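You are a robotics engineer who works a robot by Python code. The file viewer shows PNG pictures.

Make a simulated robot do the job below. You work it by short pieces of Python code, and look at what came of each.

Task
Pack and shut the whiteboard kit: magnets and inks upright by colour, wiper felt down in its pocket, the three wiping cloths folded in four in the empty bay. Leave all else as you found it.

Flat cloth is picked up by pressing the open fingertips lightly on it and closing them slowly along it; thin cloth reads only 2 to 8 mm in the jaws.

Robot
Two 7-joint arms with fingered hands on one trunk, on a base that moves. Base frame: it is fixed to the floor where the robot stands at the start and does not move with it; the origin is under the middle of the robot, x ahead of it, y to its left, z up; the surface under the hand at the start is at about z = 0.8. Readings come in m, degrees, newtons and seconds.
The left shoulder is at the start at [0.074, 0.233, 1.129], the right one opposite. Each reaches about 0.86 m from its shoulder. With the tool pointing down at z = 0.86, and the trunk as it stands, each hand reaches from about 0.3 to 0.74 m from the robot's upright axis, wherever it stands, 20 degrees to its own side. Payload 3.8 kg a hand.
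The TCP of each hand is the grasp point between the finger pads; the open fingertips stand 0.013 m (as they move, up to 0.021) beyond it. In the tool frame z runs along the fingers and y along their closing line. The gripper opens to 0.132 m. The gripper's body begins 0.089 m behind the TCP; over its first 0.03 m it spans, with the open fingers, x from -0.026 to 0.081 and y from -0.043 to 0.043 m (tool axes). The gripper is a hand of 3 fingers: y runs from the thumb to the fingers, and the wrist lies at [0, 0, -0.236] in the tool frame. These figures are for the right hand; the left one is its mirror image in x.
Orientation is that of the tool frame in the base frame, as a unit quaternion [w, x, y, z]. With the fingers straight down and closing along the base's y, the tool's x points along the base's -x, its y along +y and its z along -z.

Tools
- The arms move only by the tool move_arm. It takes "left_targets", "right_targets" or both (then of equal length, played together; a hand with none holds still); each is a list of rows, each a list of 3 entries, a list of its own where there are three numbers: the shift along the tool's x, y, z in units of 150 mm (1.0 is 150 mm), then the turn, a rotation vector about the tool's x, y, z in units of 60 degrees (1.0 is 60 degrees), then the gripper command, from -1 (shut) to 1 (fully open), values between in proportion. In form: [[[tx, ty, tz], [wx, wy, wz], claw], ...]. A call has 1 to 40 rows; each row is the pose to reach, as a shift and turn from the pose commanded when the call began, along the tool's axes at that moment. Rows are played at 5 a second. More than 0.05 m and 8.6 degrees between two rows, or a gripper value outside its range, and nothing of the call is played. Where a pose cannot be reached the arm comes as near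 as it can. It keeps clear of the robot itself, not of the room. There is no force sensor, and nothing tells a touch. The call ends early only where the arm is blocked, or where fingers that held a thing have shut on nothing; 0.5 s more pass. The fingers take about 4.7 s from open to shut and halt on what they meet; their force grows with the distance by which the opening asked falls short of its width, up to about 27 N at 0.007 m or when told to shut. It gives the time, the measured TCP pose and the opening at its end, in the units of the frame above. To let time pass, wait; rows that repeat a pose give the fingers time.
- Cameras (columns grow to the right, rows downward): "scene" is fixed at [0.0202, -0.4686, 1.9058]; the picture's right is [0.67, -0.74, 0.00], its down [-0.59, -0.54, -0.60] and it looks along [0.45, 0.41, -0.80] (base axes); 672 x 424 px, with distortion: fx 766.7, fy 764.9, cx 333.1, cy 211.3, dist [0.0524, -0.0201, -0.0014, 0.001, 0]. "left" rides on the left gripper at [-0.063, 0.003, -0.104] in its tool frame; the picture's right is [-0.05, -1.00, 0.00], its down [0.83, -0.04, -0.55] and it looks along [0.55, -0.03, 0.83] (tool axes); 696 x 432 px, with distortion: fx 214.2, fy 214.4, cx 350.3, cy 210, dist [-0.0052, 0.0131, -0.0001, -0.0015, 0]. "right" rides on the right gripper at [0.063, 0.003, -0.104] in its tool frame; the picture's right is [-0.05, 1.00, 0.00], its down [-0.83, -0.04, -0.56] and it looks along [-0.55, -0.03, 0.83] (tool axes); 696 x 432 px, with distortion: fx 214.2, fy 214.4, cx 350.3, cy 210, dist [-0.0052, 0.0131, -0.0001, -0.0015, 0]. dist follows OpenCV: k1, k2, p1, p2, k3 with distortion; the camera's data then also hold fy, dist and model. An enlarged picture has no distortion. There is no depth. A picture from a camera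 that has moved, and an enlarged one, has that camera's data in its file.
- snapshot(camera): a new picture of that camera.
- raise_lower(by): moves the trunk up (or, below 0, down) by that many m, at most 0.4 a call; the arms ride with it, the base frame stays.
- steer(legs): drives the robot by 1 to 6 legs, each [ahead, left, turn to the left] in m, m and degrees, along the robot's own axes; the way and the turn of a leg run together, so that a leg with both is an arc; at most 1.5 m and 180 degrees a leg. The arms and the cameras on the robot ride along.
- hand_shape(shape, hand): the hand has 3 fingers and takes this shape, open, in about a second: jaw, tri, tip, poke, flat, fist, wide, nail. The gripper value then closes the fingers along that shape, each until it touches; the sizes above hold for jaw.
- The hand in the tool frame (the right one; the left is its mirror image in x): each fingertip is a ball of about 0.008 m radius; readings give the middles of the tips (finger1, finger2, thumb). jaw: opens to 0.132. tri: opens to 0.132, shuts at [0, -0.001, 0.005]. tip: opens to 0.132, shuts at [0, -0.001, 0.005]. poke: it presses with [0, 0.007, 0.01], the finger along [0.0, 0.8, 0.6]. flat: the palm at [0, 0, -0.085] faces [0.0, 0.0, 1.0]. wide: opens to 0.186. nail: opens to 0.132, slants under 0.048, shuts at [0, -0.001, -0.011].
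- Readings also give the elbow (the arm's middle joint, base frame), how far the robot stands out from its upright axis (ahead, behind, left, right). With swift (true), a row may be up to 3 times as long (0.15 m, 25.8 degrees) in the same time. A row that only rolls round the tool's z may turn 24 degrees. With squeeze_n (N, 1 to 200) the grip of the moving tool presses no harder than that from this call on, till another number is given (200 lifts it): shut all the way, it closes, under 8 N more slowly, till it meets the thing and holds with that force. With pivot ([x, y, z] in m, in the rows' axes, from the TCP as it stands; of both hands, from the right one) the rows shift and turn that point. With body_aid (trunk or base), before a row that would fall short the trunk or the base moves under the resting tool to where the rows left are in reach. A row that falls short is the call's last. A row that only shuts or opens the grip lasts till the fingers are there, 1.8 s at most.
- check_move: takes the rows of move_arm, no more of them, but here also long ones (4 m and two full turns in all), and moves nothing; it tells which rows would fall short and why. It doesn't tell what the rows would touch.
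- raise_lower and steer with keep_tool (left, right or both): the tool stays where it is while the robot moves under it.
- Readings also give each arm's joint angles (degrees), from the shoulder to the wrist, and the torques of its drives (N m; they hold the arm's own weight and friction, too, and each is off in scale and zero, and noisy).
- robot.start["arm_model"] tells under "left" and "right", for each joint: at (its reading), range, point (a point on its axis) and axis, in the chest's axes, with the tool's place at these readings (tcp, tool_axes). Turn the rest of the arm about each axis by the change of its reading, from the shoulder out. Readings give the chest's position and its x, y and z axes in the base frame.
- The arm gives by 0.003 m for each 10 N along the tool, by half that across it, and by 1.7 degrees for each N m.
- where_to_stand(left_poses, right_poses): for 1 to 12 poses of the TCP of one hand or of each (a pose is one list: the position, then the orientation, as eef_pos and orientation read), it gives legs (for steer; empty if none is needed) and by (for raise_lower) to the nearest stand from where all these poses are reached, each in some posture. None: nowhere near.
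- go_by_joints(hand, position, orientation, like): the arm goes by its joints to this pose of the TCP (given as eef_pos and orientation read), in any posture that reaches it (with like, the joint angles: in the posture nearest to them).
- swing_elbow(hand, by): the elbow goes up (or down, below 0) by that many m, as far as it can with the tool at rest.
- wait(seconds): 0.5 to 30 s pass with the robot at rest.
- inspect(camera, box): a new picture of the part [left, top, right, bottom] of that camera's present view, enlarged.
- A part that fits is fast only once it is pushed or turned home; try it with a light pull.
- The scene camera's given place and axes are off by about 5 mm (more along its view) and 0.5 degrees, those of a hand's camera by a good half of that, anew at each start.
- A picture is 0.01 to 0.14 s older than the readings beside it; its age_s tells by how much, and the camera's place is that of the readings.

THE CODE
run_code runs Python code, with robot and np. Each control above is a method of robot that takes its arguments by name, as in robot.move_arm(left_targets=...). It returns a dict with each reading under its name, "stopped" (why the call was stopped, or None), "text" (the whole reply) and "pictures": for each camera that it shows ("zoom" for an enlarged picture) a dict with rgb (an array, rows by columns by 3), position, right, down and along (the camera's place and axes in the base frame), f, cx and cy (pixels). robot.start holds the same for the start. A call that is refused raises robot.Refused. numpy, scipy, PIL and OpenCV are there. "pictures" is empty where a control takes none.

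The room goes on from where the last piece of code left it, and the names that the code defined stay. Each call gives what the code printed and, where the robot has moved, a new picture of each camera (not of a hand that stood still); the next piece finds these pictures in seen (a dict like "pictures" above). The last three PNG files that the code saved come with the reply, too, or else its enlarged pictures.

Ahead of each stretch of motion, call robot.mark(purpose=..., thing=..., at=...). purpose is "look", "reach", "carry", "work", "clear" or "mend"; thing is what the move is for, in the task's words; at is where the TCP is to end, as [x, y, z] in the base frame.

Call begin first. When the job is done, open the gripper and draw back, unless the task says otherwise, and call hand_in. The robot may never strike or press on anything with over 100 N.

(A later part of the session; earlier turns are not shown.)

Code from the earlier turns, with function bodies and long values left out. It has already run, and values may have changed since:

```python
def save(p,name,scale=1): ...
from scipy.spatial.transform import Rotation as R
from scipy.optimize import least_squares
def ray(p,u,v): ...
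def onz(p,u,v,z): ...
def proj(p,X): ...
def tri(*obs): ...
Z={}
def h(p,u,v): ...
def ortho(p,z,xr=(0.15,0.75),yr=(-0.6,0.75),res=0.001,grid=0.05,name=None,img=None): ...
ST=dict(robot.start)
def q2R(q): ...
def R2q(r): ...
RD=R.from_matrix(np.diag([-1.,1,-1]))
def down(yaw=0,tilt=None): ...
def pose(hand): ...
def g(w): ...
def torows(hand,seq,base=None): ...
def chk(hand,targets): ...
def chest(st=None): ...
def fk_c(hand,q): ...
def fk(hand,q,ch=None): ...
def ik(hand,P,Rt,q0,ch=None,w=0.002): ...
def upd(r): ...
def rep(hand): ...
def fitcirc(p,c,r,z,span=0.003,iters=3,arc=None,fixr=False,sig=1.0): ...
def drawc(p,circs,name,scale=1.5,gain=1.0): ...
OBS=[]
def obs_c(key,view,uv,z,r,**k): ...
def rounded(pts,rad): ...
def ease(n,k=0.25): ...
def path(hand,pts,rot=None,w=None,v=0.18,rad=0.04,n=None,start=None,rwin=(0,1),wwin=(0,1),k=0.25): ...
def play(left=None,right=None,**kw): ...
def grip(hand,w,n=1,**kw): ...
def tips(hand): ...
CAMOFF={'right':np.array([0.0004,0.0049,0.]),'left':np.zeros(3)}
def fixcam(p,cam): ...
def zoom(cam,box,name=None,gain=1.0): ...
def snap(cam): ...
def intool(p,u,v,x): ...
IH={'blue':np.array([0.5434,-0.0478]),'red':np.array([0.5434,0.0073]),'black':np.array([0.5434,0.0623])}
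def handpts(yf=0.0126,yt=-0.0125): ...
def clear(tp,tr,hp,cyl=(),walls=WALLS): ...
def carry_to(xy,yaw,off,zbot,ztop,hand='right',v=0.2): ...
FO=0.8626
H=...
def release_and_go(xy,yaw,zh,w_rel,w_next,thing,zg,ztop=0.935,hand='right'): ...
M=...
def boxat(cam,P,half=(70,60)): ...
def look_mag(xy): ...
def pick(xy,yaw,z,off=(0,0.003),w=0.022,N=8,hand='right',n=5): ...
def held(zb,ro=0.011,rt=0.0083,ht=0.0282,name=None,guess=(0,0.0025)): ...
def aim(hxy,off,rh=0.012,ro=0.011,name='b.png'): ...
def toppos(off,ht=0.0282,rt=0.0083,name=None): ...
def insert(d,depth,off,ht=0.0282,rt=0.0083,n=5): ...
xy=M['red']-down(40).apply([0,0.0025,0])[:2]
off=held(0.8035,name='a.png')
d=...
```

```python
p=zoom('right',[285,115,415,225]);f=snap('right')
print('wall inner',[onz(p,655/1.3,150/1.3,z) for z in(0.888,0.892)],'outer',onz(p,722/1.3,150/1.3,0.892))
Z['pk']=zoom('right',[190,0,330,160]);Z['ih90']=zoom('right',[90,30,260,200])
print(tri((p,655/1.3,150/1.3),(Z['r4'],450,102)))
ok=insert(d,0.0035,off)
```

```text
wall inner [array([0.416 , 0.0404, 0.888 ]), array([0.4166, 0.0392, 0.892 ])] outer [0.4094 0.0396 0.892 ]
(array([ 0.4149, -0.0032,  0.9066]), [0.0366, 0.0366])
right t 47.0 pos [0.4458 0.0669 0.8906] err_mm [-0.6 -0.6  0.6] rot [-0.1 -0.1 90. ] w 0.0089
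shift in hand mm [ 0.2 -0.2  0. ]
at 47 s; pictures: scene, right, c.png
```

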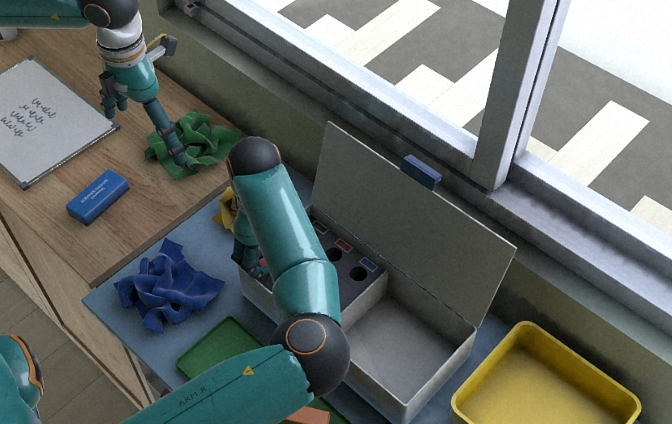

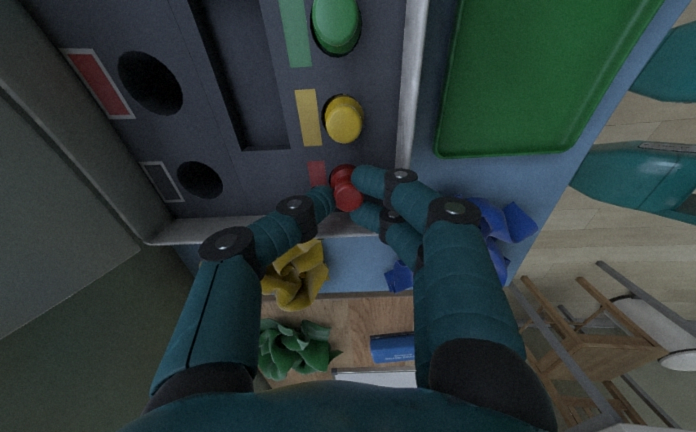

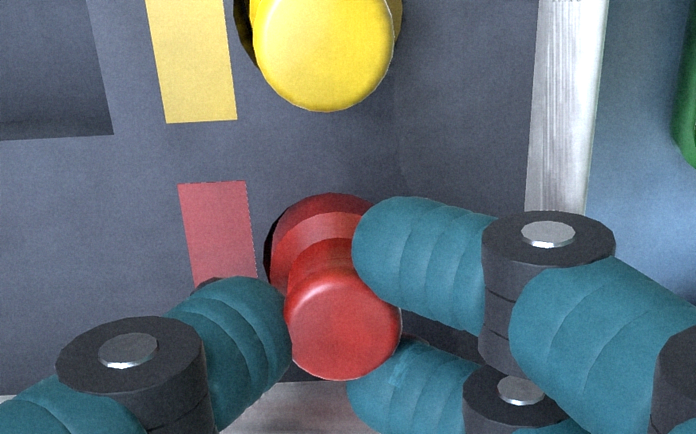

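```python
save(np.clip(Z['ih90']['rgb']*4.0,0,255).astype(np.uint8),'b.png')
IK={'black':np.array([0.2850,-0.0738])}
xy=IK['black']-down(30).apply([0,0.002,0])[:2]
r=release_and_go(xy,30,0.885,0.015,0.036,'black ink',0.852)
Z['ik1']=zoom('right',boxat('right',[*IK['black'],0.835],(70,55)),'a.png',1.8)
Z['s_ik']=zoom('scene',[235,180,405,330],'c.png',1.3)
```

```text
right t 48.1 pos [0.4459 0.0667 0.8906] err_mm [ 0.1 -0.2  0. ] rot [-0.1 -0.1 90. ] w 0.0139
right t 51.6 pos [ 0.2862 -0.0755  0.8844] err_mm [ 0.2  0.  -0.6] rot [ 0.   0.  30.2] w 0.0349
at 52 s; pictures: scene, right, b.png, a.png, c.png
```

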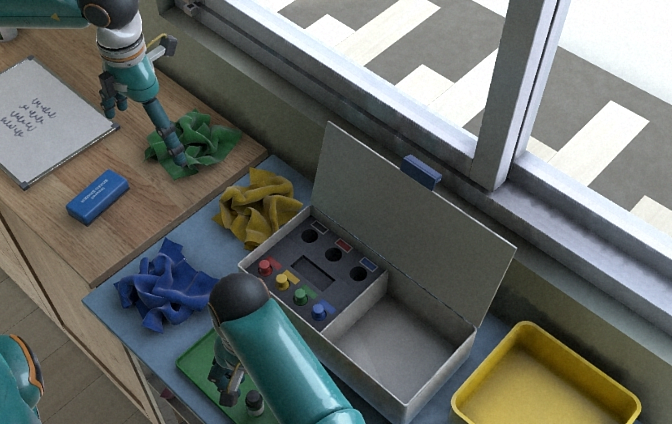

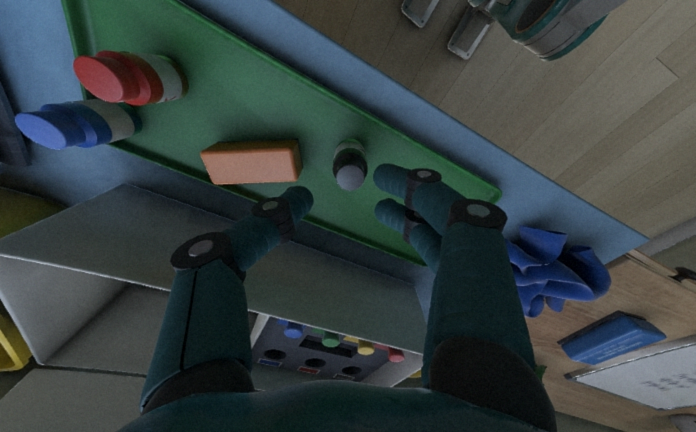

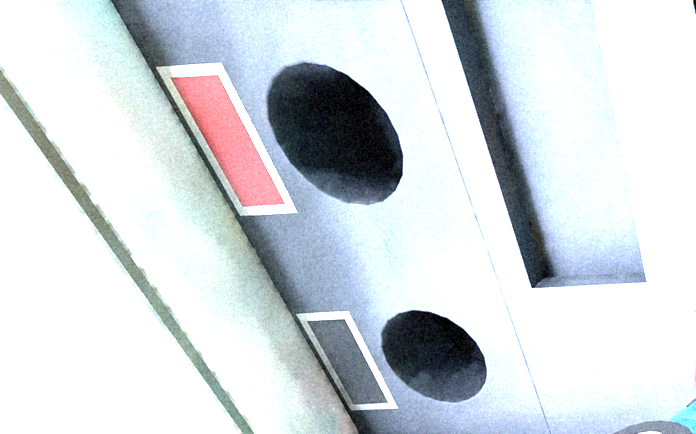

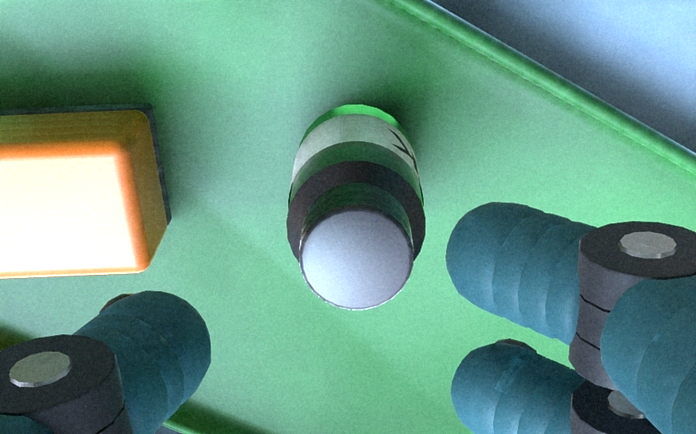

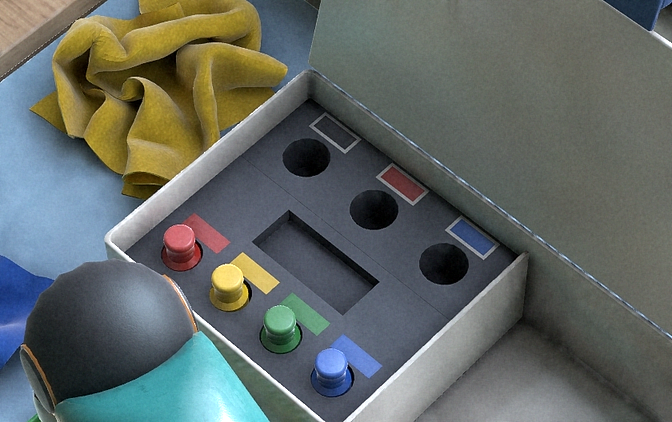

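```python
p=Z['ik1']
c,r_,q=fitcirc(p,onz(p,356,259,0.855),0.0098,0.855,span=0.0012);print('cap',c,r_,q)
pr=dict(Z['r1_mag']);pr['position']=pr['position']+down(20).apply(CAMOFF['right'])
o=[x for x in OBS if x[0]=='i_black'][0]
print(tri((p,*proj(p,c)[0]),(pr,o[2],o[3])))
c2,r2,q=fitcirc(p,c,0.013,0.840,span=0.002,arc=(90,330));print('shoulder',c2,r2,q)
for z in(0.8035,):
    c3,r3,q=fitcirc(p,c,0.013,z,span=0.003,arc=(160,260),fixr=True);print('foot',c3,r3,q)
drawc(p,[(c,r_),(c2,r2),(c3,r3)],'a.png',gain=1.6,scale=2)
p=Z['ih90']
for k in('red','black'): print(k,fitcirc(p,IH[k],0.014,FO,span=0.003))
p=Z['pk'];save(np.clip(p['rgb']*2.0,0,255).astype(np.uint8),'b.png')
Z['ikr']=zoom('right',[5,35,205,165],'c.png',1.6)
```

```text
cap [ 0.284  -0.0726  0.855 ] 0.009410019107482508 0.8333333333333334
(array([ 0.2844, -0.0728,  0.8549]), [0.0005, 0.0005])
shoulder [ 0.2843 -0.0727  0.84  ] 0.013020566514109018 0.9
foot [ 0.2844 -0.0728  0.8035] 0.013 1.0
red (array([0.5431, 0.0061, 0.8626]), np.float64(0.014320459929190458), 0.9861111111111112)
black (array([0.5429, 0.0615, 0.8626]), np.float64(0.014225566569703568), 0.9722222222222222)
at 52 s; pictures: a.png, b.png, c.png
```

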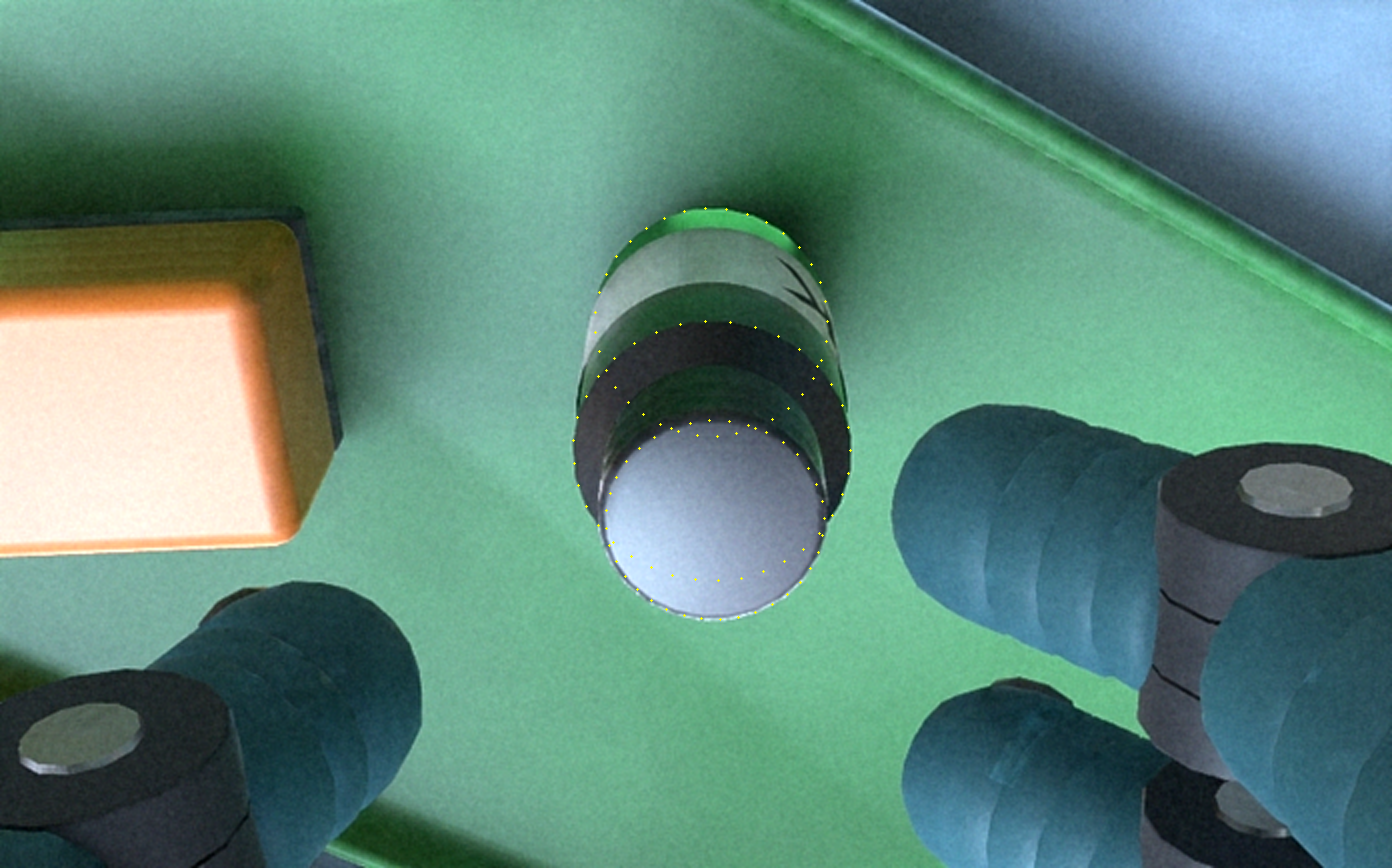

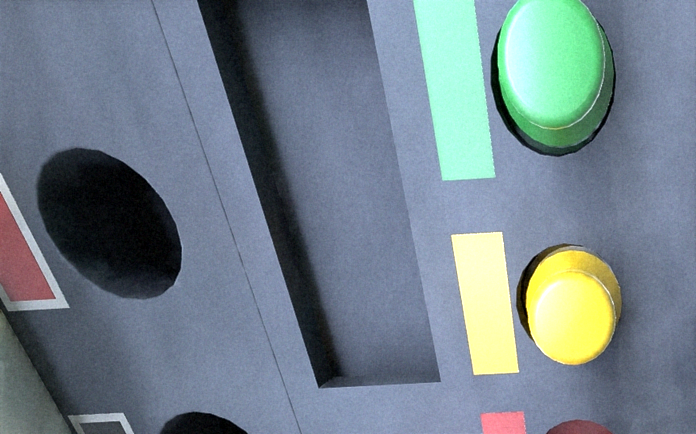

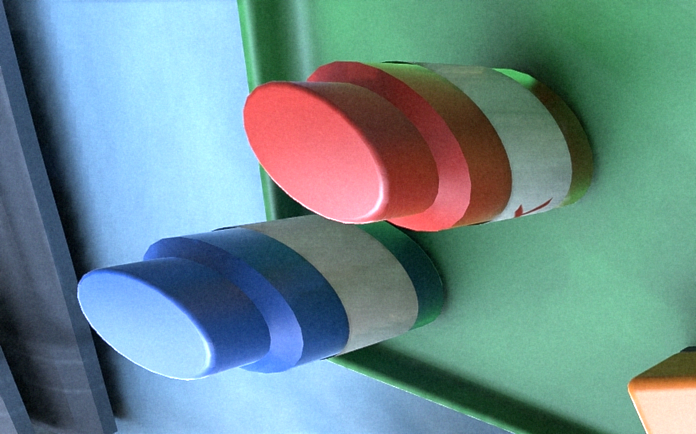

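```python
IH={'blue':np.array([0.5430,-0.0490]),'red':np.array([0.5430,0.0062]),'black':np.array([0.5430,0.0614])}
WALLS=[((0.409,-0.255,0.8),(0.4140,0.095,0.892)),((0.410,0.0905,0.8),(0.58,0.095,0.892)),((0.410,-0.085,0.8),(0.58,-0.0805,0.878)),((0.575,-0.255,0.8),(0.58,0.095,0.897)),((0.41,-0.08,0.8),(0.58,0.095,FO))]
for z in np.arange(0.897,1.06,0.01): WALLS.append(((0.577+(z-0.897)*0.24,-0.255,z),(0.62,0.095,z+0.01)))
hp=handpts(0.0145+0.004,-0.0145-0.004)
placed=[]
for k in('black','red','blue'):
    print(k)
    for dep in(0.018,0.022,0.026,0.030):
        row=[]
        for yaw in range(-30,121,15):
            tr=down(yaw);tp=np.array([*IH[k],FO-dep])-tr.apply([0,0.0025,0.051])
            row.append(int(round(1000*clear(tp,tr,hp,placed,WALLS))))
        print('  ',dep,dict(zip(range(-30,121,15),row)))
    placed.append((IH[k],0.0095,FO+0.025))
r=pick([0.2843,-0.0727],30,0.8545,off=(0,0.0022),w=0.026,N=10)
off=held(0.8035,ro=0.013,rt=0.0094,ht=0.0515,name='a.png')
```

```text
black
   0.018 {-30: -1, -15: 0, 0: 2, 15: 0, 30: -1, 45: -2, 60: -8, 75: -11, 90: -11, 105: -11, 120: -8}
   0.022 {-30: -3, -15: -3, 0: -1, 15: -3, 30: -3, 45: -3, 60: -10, 75: -11, 90: -11, 105: -11, 120: -10}
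   0.026 {-30: -5, -15: -5, 0: -3, 15: -5, 30: -5, 45: -4, 60: -10, 75: -11, 90: -11, 105: -11, 120: -10}
   0.03 {-30: -8, -15: -8, 0: -6, 15: -8, 30: -8, 45: -6, 60: -11, 75: -11, 90: -11, 105: -11, 120: -11}
red
   0.018 {-30: 0, -15: 6, 0: 12, 15: 16, 30: 8, 45: -2, 60: -8, 75: -11, 90: -11, 105: -11, 120: -8}
   0.022 {-30: -1, -15: 5, 0: 11, 15: 14, 30: 7, 45: -2, 60: -10, 75: -11, 90: -11, 105: -11, 120: -10}
   0.026 {-30: -2, -15: 4, 0: 11, 15: 11, 30: 6, 45: -3, 60: -10, 75: -11, 90: -11, 105: -11, 120: -10}
   0.03 {-30: -3, -15: 4, 0: 8, 15: 8, 30: 5, 45: -5, 60: -11, 75: -11, 90: -11, 105: -11, 120: -11}
blue
   0.018 {-30: 0, -15: 6, 0: 8, 15: 9, 30: 8, 45: -2, 60: -8, 75: -11, 90: -11, 105: -11, 120: -8}
   0.022 {-30: -1, -15: 5, 0: 6, 15: 6, 30: 7, 45: -2, 60: -10, 75: -11, 90: -11, 105: -11, 120: -10}
   0.026 {-30: -2, -15: 4, 0: 3, 15: 4, 30: 6, 45: -3, 60: -10, 75: -11, 90: -11, 105: -11, 120: -10}
   0.03 {-30: -3, -15: 1, 0: 1, 15: 1, 30: 3, 45: -5, 60: -11, 75: -11, 90: -11, 105: -11, 120: -11}
right t 54.5 pos [ 0.2852 -0.0745  0.8549] err_mm [-0.2  0.1  0.4] rot [ 0.   0.  29.9] w 0.0109
[[0.0114, 0.0135, 0.006], [-0.0125, 0.0144, 0.0053], [-0.0001, -0.0153, 0.0041]]
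foot in tool [-0.0008 -0.0007  0.0514] 0.98 top [-0.0003  0.002  -0.0001] 0.82
at 55 s; pictures: scene, right, a.png
```

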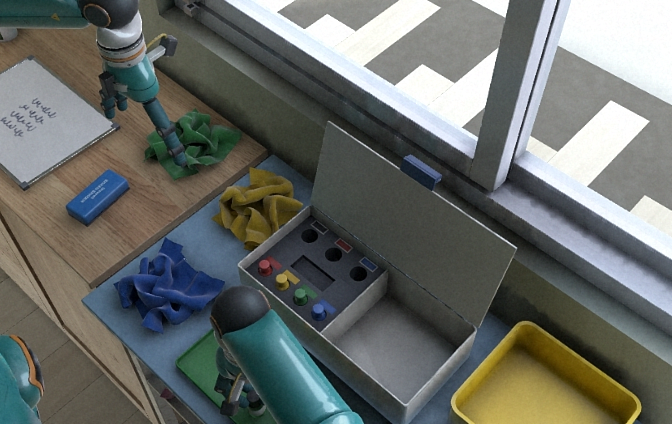

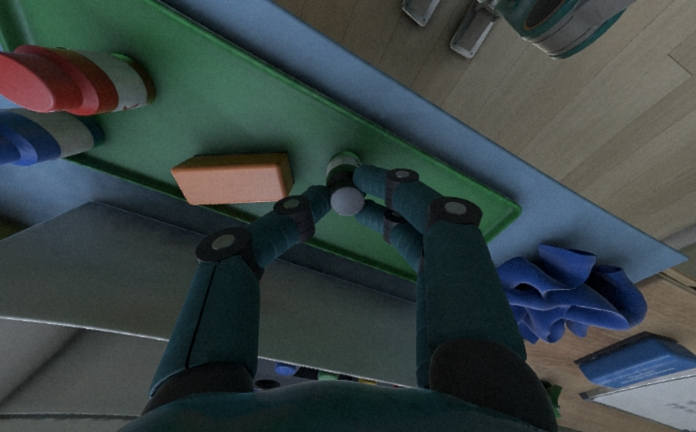

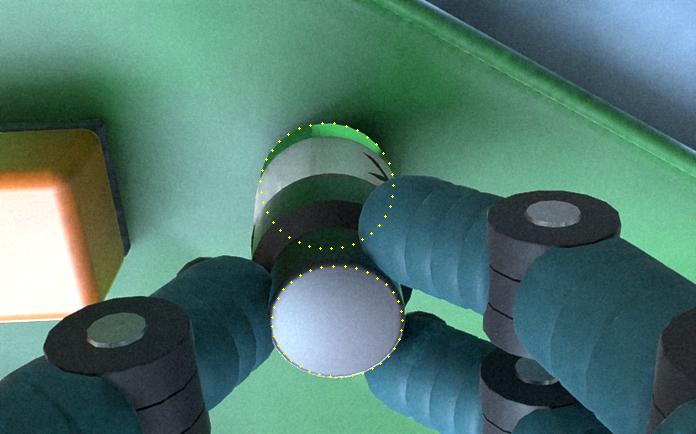

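```python
def upright(yaw,foot,top):
    ax=np.array(foot)-np.array(top);ax/=np.linalg.norm(ax)
    v=np.cross(ax,[0,0,1.]);a=np.arcsin(np.linalg.norm(v))
    return down(yaw)*R.from_rotvec(v/np.linalg.norm(v)*a)
def carry_r(xy,tr,off,zbot,ztop,hand='right',v=0.2):
    tp=np.array([*xy,zbot])-tr.apply(off);p0,_=pose(hand)
    return play(**{hand:path(hand,[[p0[0],p0[1],ztop],[tp[0],tp[1],ztop],tp],rot=tr,v=v,rad=0.035,rwin=(0.15,0.9))})
def held2(zb,ro,rt,ht,name=None):
    p=zoom('right',[285,120,415,230]);yaw=(p['tr']*RD.inv()).as_rotvec(degrees=True)[2]
    g0=p['tp']+p['tr'].apply([0,0.002,0])
    ct,r1,q1=fitcirc(p,g0,rt,zb+ht,span=0.002,fixr=True)
    cb,r2,q2=fitcirc(p,p['tp']+p['tr'].apply([0,0.0,0.05]),ro,zb,span=0.0025,arc=(yaw+140,yaw+240),fixr=True)
    if name: drawc(p,[(cb,ro),(ct,rt)],name,gain=1.7,scale=1)
    o=p['tr'].inv().apply(cb-p['tp']);ot=p['tr'].inv().apply(ct-p['tp'])
    print('foot in tool',o,round(q2,2),'top',ot,round(q1,2));return o,ot
tr=upright(0,off,[-0.0003,0.002,-0.0001]);print(tr.apply(off-np.array([-0.0003,0.002,-0.0001])))
robot.mark(purpose='carry',thing='black ink',at=[0.543,0.059,0.896])
r=carry_r(IH['black'],tr,off,FO+0.014,0.972)
d=aim(IH['black'],off,rh=0.0142,ro=0.013)
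print(toppos(off,0.0515,0.0094))
```

```text
[-0.     -0.     -0.0516]
right t 57.9 pos [0.5436 0.0595 0.9276] err_mm [ 0.9  0.1 -0.4] rot [2.7 0.8 0. ] w 0.0112
hole [0.5436 0.0597 0.8626] 0.98 foot [0.5437 0.0591 0.8762] 0.85 d_mm [ -0.1   0.6 -13.6]
[-0.001   0.0017 -0.0001]
at 58 s; pictures: scene, right, b.png
```

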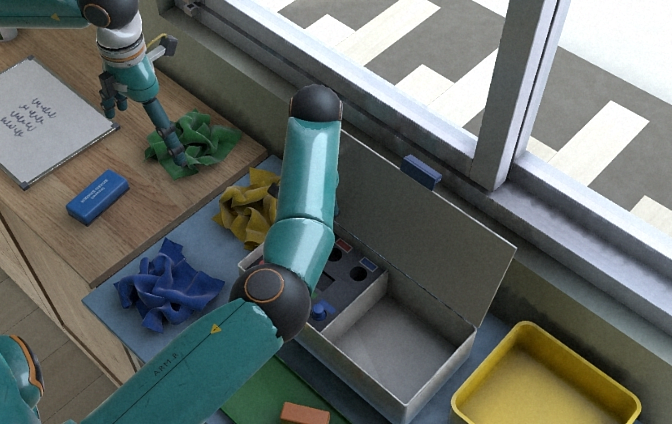

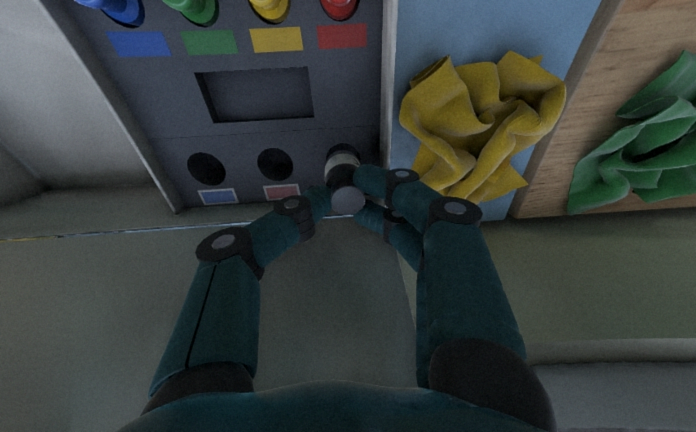

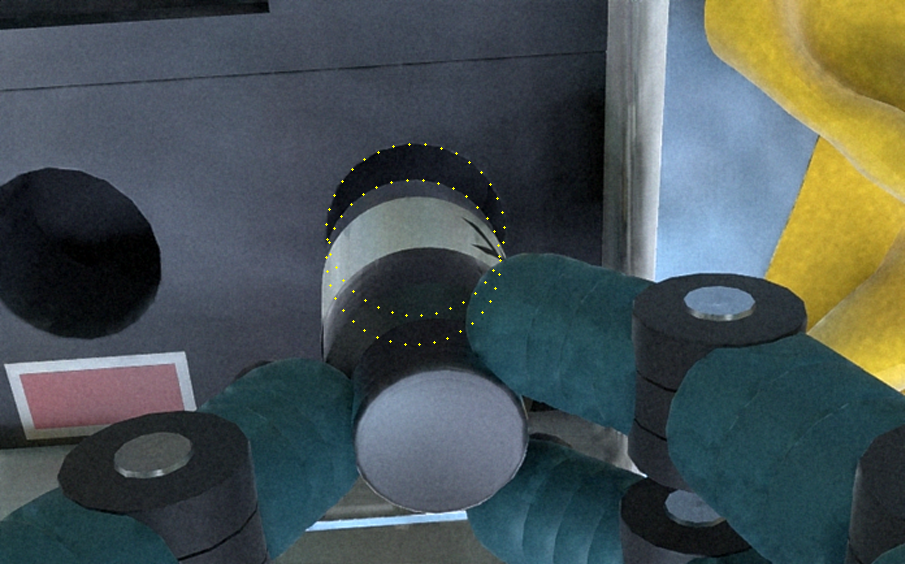

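```python
p=Z['ikr']
for k,uv in(('red',(316,152)),('blue',(146,324))):
    c,r_,q=fitcirc(p,onz(p,*uv,0.8549),0.0094,0.8549,span=0.0015);print(k,c,r_,q);IK[k]=c[:2]
ok=insert(d,0.019,off,0.0515,0.0094,n=6)
def look_ink(xy):
    p=zoom('right',boxat('right',[*xy,0.835],(70,55)))
    c,r_,q=fitcirc(p,xy,0.0094,0.8549,span=0.003,fixr=True)
    yaw=(p['tr']*RD.inv()).as_rotvec(degrees=True)[2]
    c2,r2,q2=fitcirc(p,c,0.013,0.840,span=0.0012,arc=(yaw+70,yaw+290),fixr=True)
    drawc(p,[(c,r_),(c2,r2)],'a.png',gain=1.6,scale=1);print('top',c,q,'shoulder',c2,q2);return c,c2
if ok:
    xy=IK['red']-down(15).apply([0,0.002,0])[:2]
    r=release_and_go(xy,15,0.885,0.019,0.034,'red ink',0.854,ztop=0.945)
    c,c2=look_ink(IK['red'])
```

```text
red [ 0.295  -0.2149  0.8549] 0.009613942670661707 0.8194444444444444
blue [ 0.3411 -0.2454  0.8549] 0.009668301232304178 0.9166666666666666
right t 59.4 pos [0.5432 0.0603 0.8956] err_mm [-0.3  0.2  0.6] rot [2.7 0.8 0.1] w 0.0111
shift in hand mm [0.6 0.  0. ]
right t 60.6 pos [0.5432 0.0604 0.8955] err_mm [ 0.   0.1 -0.1] rot [2.7 0.8 0.1] w 0.0185
right t 64.2 pos [ 0.2949 -0.2168  0.8835] err_mm [-0.6  0.  -1.5] rot [ 0.2 -0.2 14.8] w 0.0325
top [ 0.2939 -0.2153  0.8549] 0.6527777777777778 shoulder [ 0.294  -0.2155  0.84  ] 0.8833333333333333
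at 64 s; pictures: scene, right, c.png, a.png
```

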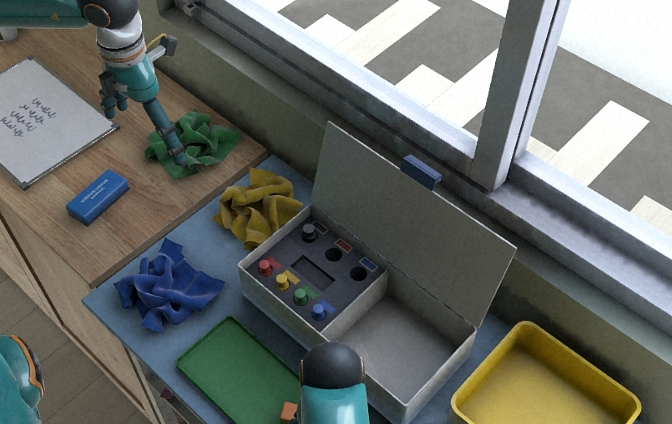

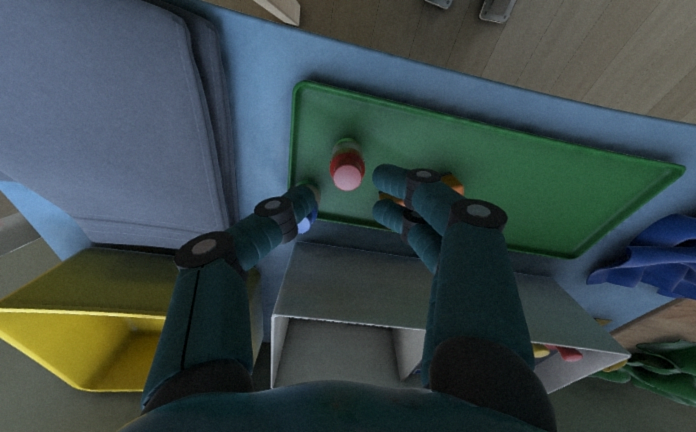

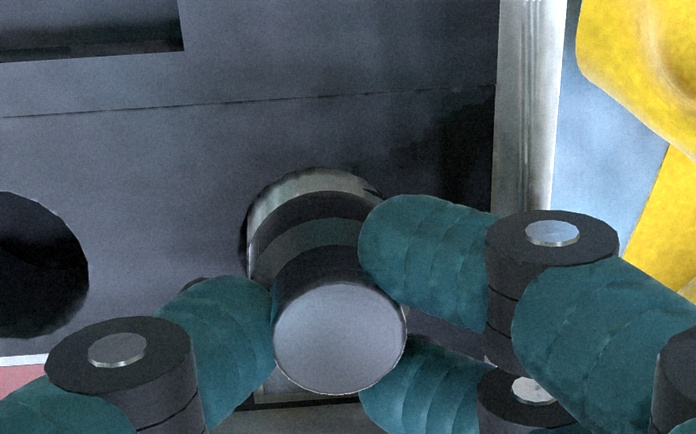

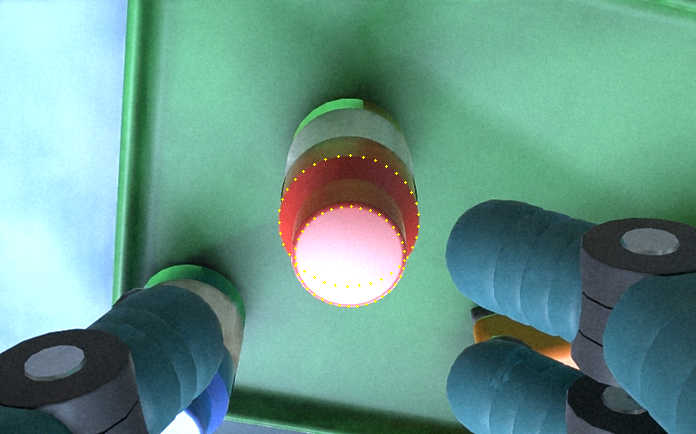

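```python
ps=zoom('scene',[280,205,400,295],'c.png',1.5)
chs=fitcirc(Z['s1_box'],[0.5392,0.0579],0.014,0.863)[0]
for z in(0.878,0.882,0.886,0.890): print(z,fitcirc(ps,chs,0.0094,z,span=0.003,fixr=True)[0]-chs)
r=pick([0.294,-0.2154],15,0.8540,off=(0,0.0015),w=0.026,N=10)
off,ot=held2(0.8035,0.013,0.0094,0.0515,'a.png')
tr=upright(12,off,ot)
if 0.006<ST['right_width']<0.018 and np.degrees((tr*down(12).inv()).magnitude())<7:
    robot.mark(purpose='carry',thing='red ink',at=[0.543,0.004,0.886])
    r=carry_r(IH['red']+[0,-0.001],tr,off,FO+0.014,0.972)
    d=aim(IH['red'],off,rh=0.0142,ro=0.013)
    print(toppos(off,0.0515,0.0094))
```

```text
0.878 [0.003  0.0044 0.015 ]
0.882 [0.001  0.0023 0.019 ]
0.886 [-0.0011  0.0002  0.023 ]
0.89 [-0.0031 -0.002   0.027 ]
right t 66.9 pos [ 0.2944 -0.2169  0.8536] err_mm [ 0.  -0.1 -0.4] rot [ 0.   0.2 14.8] w 0.0125
[[0.0123, 0.0135, 0.0052], [-0.0128, 0.013, 0.0047], [-0.001, -0.0145, 0.004]]
foot in tool [-0.0008 -0.0011  0.0501] 0.98 top [-0.0005  0.0016 -0.0014] 0.92
right t 70.4 pos [0.5421 0.0047 0.927 ] err_mm [-0.7  1.1  0.3] rot [ 2.6  0.5 12.1] w 0.0124
hole [0.5429 0.005  0.8626] 0.93 foot [0.5419 0.0042 0.8769] 0.9 d_mm [  1.    0.8 -14.3]
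[-0.0005  0.0019 -0.0013]
at 70 s; pictures: scene, right, c.png, a.png, b.png
```

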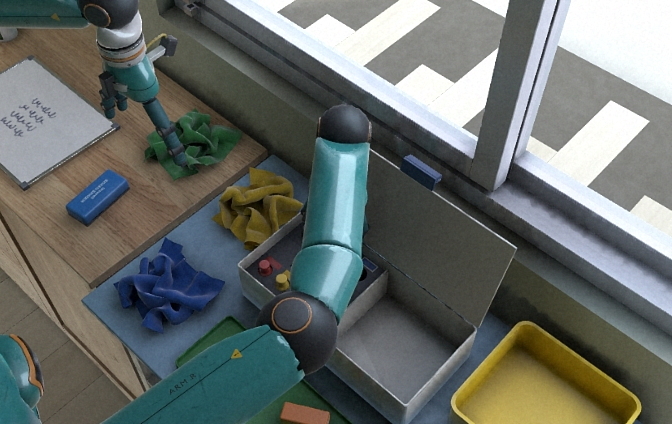

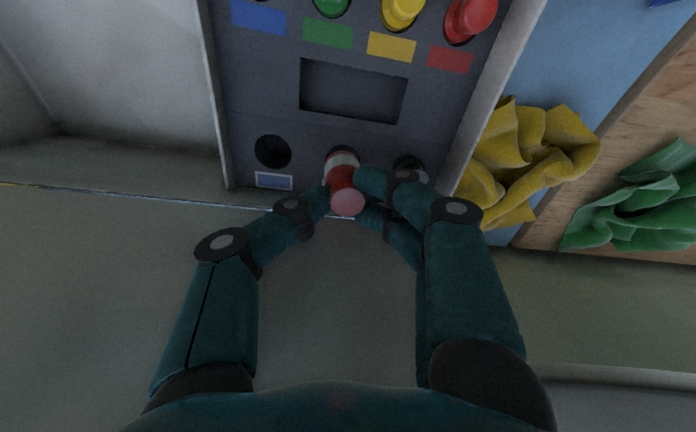

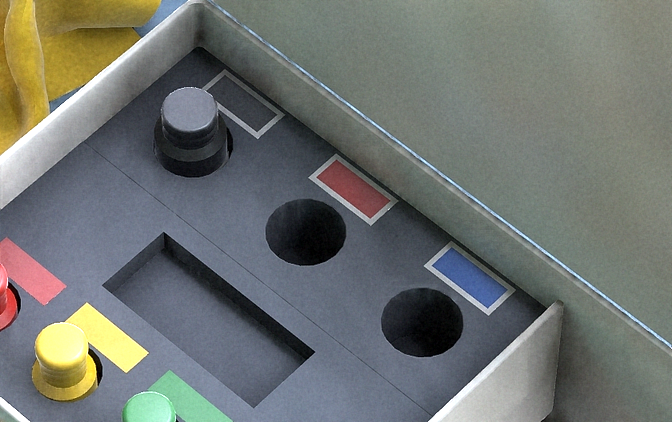

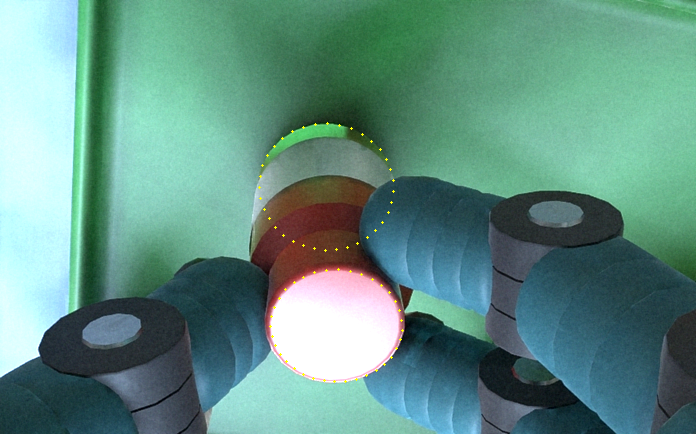

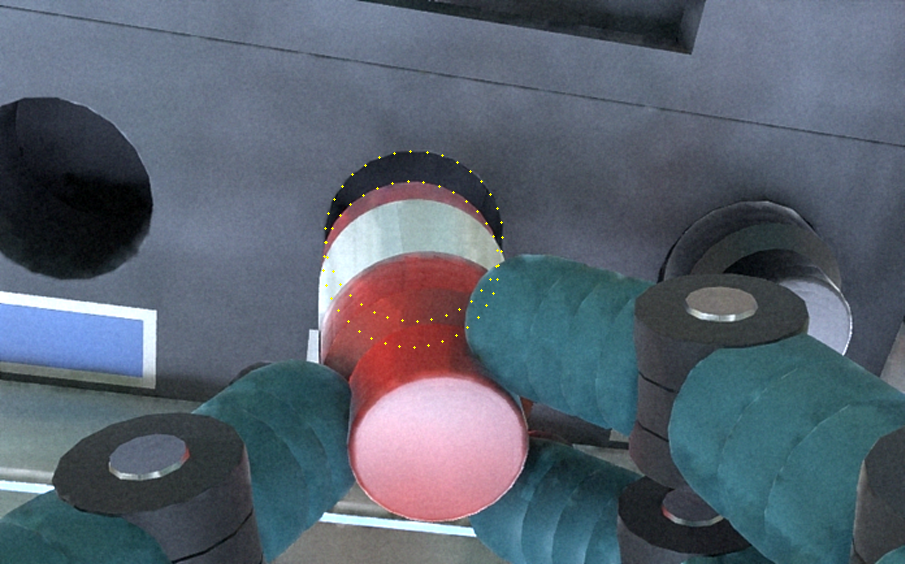

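```python
ok=insert(d,0.027,off,0.0515,0.0094,n=7)
if ok:
    xy=IK['blue']-down(12).apply([0.001,0.002,0])[:2]
    r=release_and_go(xy,12,0.885,0.020,0.034,'blue ink',0.854,ztop=0.945)
    c,c2=look_ink(IK['blue'])
```

```text
right t 72.2 pos [0.5422 0.0058 0.8856] err_mm [-0.9  0.3 -0.1] rot [ 2.6  0.5 12.1] w 0.0124
shift in hand mm [-0.5  0.  -0. ]
right t 73.3 pos [0.5423 0.006  0.886 ] err_mm [0.1 0.2 0.4] rot [ 2.6  0.5 12.1] w 0.0198
right t 76.3 pos [ 0.3431 -0.2478  0.8844] err_mm [ 0.6 -0.6 -0.6] rot [ 0.1  0.2 12.1] w 0.031
top [ 0.3395 -0.2459  0.8549] 0.7222222222222222 shoulder [ 0.3396 -0.2461  0.84  ] 0.85
at 76 s; pictures: scene, right, c.png, a.png
```

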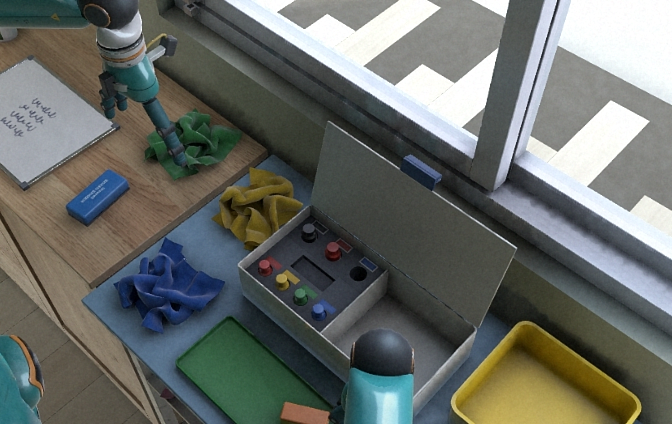

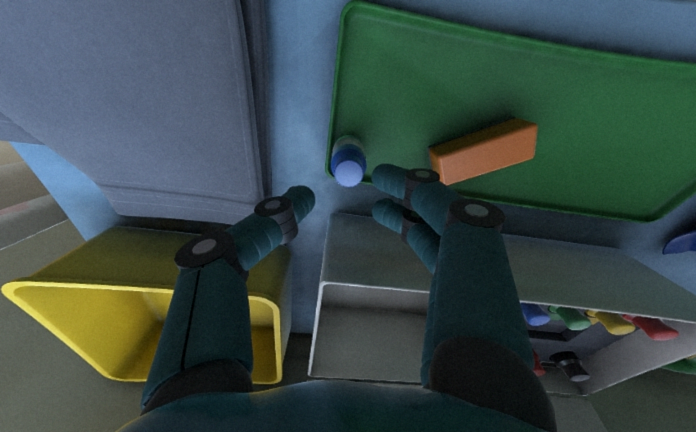

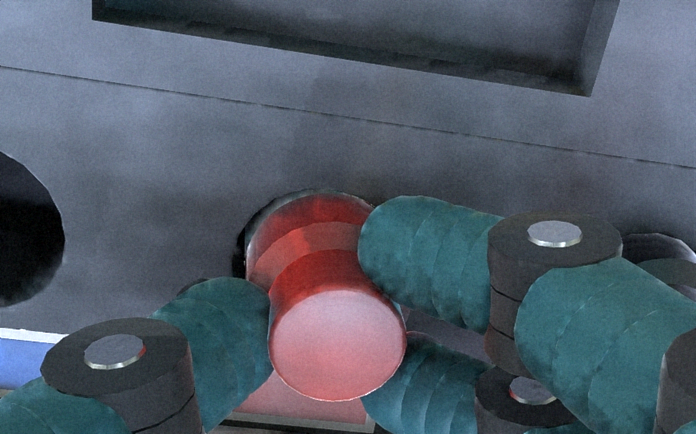

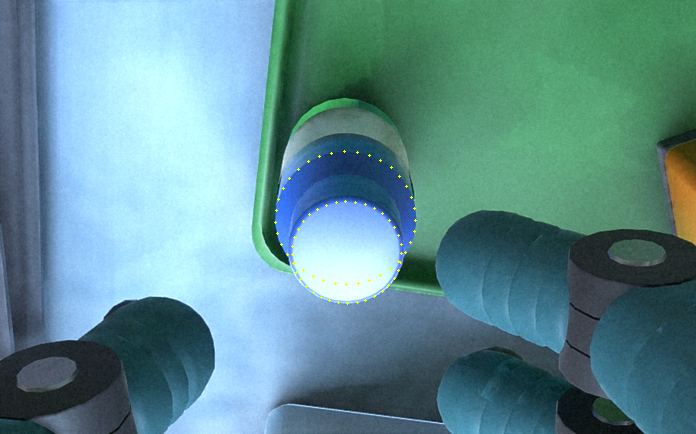

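```python
Z['wp1']=zoom('right',[420,105,550,195],'d.png',1.6)
r=pick([0.3396,-0.246],12,0.8540,off=(-0.0003,0.0012),w=0.026,N=10)
off,ot=held2(0.8035,0.013,0.0094,0.0515,'a.png')
tr=upright(20,off,ot)
if 0.006<ST['right_width']<0.018 and np.degrees((tr*down(20).inv()).magnitude())<7:
    robot.mark(purpose='carry',thing='blue ink',at=[0.543,-0.051,0.888])
    r=carry_r(IH['blue']+[0,-0.001],tr,off,FO+0.014,0.972)
    d=aim(IH['blue'],off,rh=0.0142,ro=0.013)
    if np.abs(d[:2]).max()<0.002: ok=insert(d,0.025,off,0.0515,0.0094,n=7)
    Z['pk2']=zoom('right',[330,30,500,150],'a.png',2.0)
```

```text
right t 79.1 pos [ 0.3396 -0.2469  0.8545] err_mm [0.  0.3 0.5] rot [ 0.2  0.1 12.1] w 0.0112
[[0.0118, 0.0145, 0.0056], [-0.0118, 0.0137, 0.0046], [-0.0003, -0.0147, 0.0047]]
foot in tool [-0.0002 -0.0008  0.051 ] 1.0 top [-0.0002  0.0014 -0.0005] 0.86
right t 82.3 pos [ 0.5435 -0.0516  0.9279] err_mm [ 0.2 -0.2  0.3] rot [ 2.1  0.2 20. ] w 0.0106
hole [ 0.5423 -0.0502  0.8626] 0.85 foot [ 0.5452 -0.0525  0.8769] 0.93 d_mm [ -2.9   2.4 -14.3]
at 82 s; pictures: scene, right, d.png, b.png, a.png
```

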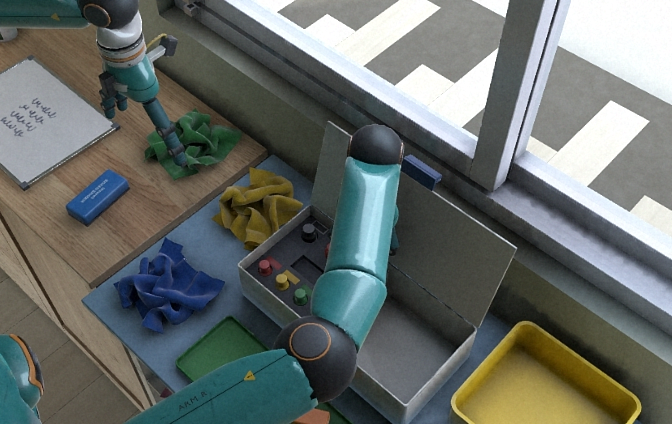

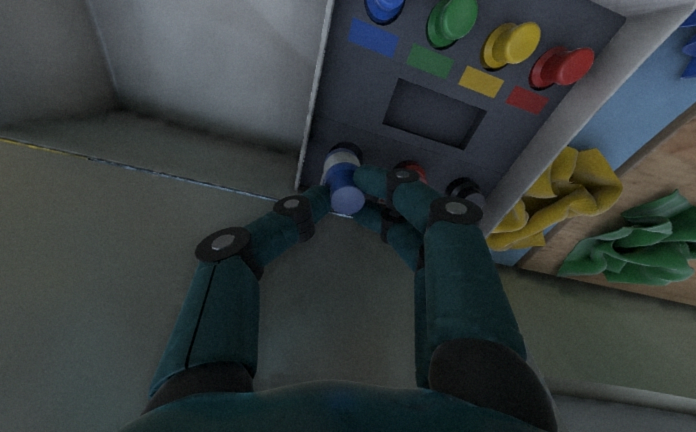

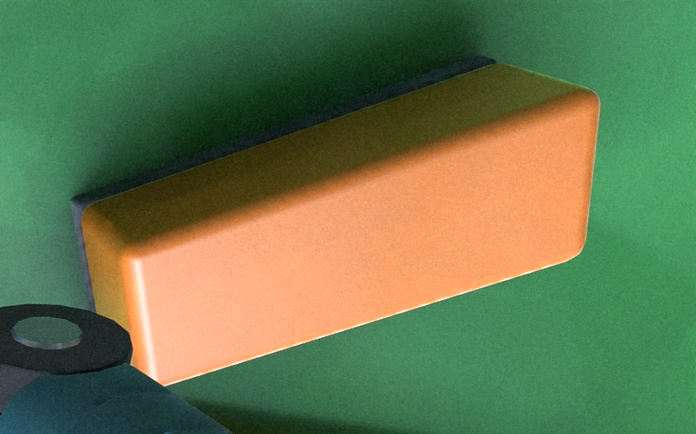

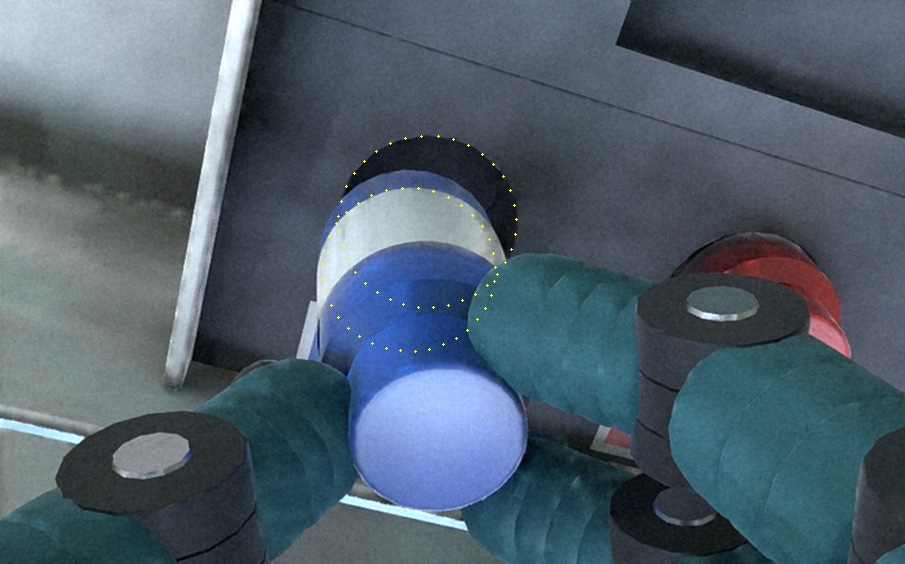

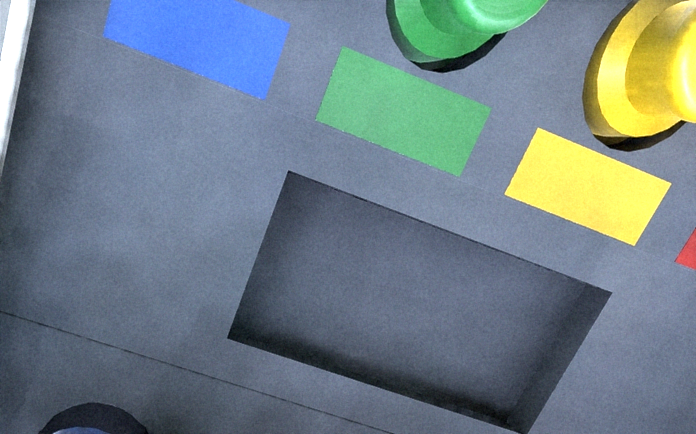

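```python
p=zoom('right',[285,115,415,225]);F=p['tp']+p['tr'].apply(off)
e=np.array([onz(p,u/1.3,v/1.3,F[2]) for u,v in[(330,222),(345,197),(370,178),(405,170),(440,176),(470,196),(488,222)]])[:,:2]
c0=least_squares(lambda c:np.linalg.norm(e-c,axis=1)-0.013,F[:2]).x
cb,_,q=fitcirc(p,c0,0.013,F[2],span=0.0006,arc=(150,270),fixr=True,iters=1)
ch_,_,q2=fitcirc(p,[0.5423,-0.0502],0.0142,FO,span=0.001,arc=(110,260),fixr=True)
ct,_,_=fitcirc(p,F,0.0094,F[2]+0.0515,span=0.003,fixr=True)
print(F,c0,cb,q,ch_,q2,ct);drawc(p,[(cb,0.013),(ch_,0.0142),(ct,0.0094)],'a.png',gain=1.7)
p=Z['pk2'];PK=np.array([onz(p,*uv,FO) for uv in[(289,171),(612,293),(527,434),(227,338)]]);print(PK,PK.mean(0))
print('pocket floor',[ (z,onz(p,578,284,z)) for z in(0.855,0.852,0.849)])
p=Z['wp1'];print('felt',[onz(p,*uv,0.8075) for uv in[(72,198),(492,55)]])
for z in(0.828,0.831,0.834): print(z,[onz(p,*uv,z) for uv in[(128,253),(600,90),(584,258),(155,388)]])
```

```text
[ 0.5434 -0.0505  0.8769] [ 0.5428 -0.0531] [ 0.5426 -0.0532  0.8769] 0.95 [ 0.5422 -0.0501  0.8626] 1.0 [ 0.5428 -0.0499  0.9284]
[[ 0.4773 -0.0312  0.8626]
 [ 0.4774  0.0414  0.8626]
 [ 0.5079  0.0414  0.8626]
 [ 0.5081 -0.0313  0.8626]] [0.4927 0.0051 0.8626]
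pocket floor [(0.855, array([0.4778, 0.0382, 0.855 ])), (0.852, array([0.4777, 0.0401, 0.852 ])), (0.849, array([0.4776, 0.0419, 0.849 ]))]
felt [array([ 0.3244, -0.1806,  0.8075]), array([ 0.291 , -0.121 ,  0.8075])]
0.828 [array([ 0.3264, -0.1769,  0.828 ]), array([ 0.2917, -0.1176,  0.828 ]), array([ 0.3155, -0.1037,  0.828 ]), array([ 0.3487, -0.1629,  0.828 ])]
0.831 [array([ 0.3255, -0.1784,  0.831 ]), array([ 0.2914, -0.1201,  0.831 ]), array([ 0.3148, -0.1065,  0.831 ]), array([ 0.3474, -0.1646,  0.831 ])]
0.834 [array([ 0.3247, -0.1798,  0.834 ]), array([ 0.2912, -0.1227,  0.834 ]), array([ 0.3142, -0.1094,  0.834 ]), array([ 0.3462, -0.1663,  0.834 ])]
at 82 s; pictures: a.png
```

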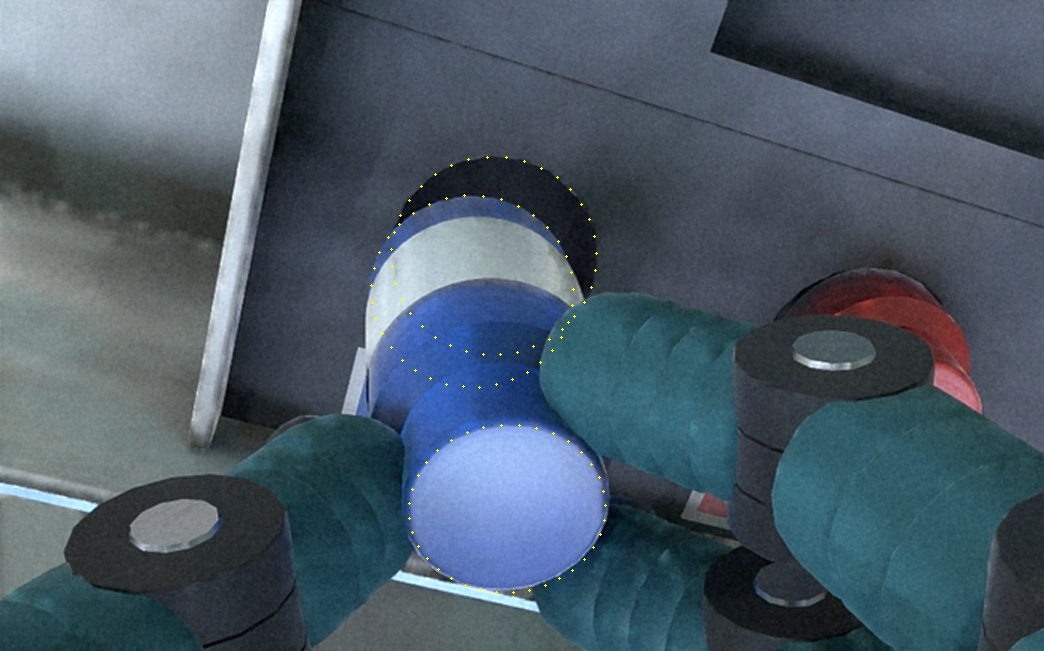

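```python
p0,r0=pose('right');ft=r0.inv().apply(cb-p0);tt=r0.inv().apply(ct-p0)
tr=upright(20,ft,tt);tp=np.array([ch_[0],ch_[1],FO+0.005])-tr.apply(ft)
seq=path('right',[tp],rot=tr,n=3,k=0.0);seq+=path('right',[tp+[0,0,-0.030]],n=5,start=seq[-1],k=0.2)
r=play(right=seq)
t2=toppos(ft,0.0515,0.0094,'c.png');print(t2,tt)
if np.linalg.norm(t2-tt)<0.0015:
    r=release_and_go([0.3195,-0.143],119,0.868,0.020,0.046,'wiper',0.832,ztop=0.945)
    Z['wp2']=zoom('right',[285,100,415,240],'a.png',1.5)
```

```text
right t 84.2 pos [ 0.5427 -0.0513  0.8883] err_mm [-0.3  0.5 -0.3] rot [ 5.8 -0.7 20.1] w 0.0106
[-0.      0.0019 -0.0003] [ 0.0001  0.0019 -0.0004]
right t 85.4 pos [ 0.5426 -0.0515  0.8887] err_mm [-0.1 -0.2  0.4] rot [ 5.8 -0.6 20.1] w 0.0194
right t 90.9 pos [ 0.3199 -0.1427  0.867 ] err_mm [ 0.4  0.3 -1. ] rot [ -0.1  -0.  119. ] w 0.0445
at 91 s; pictures: scene, right, c.png, a.png
```

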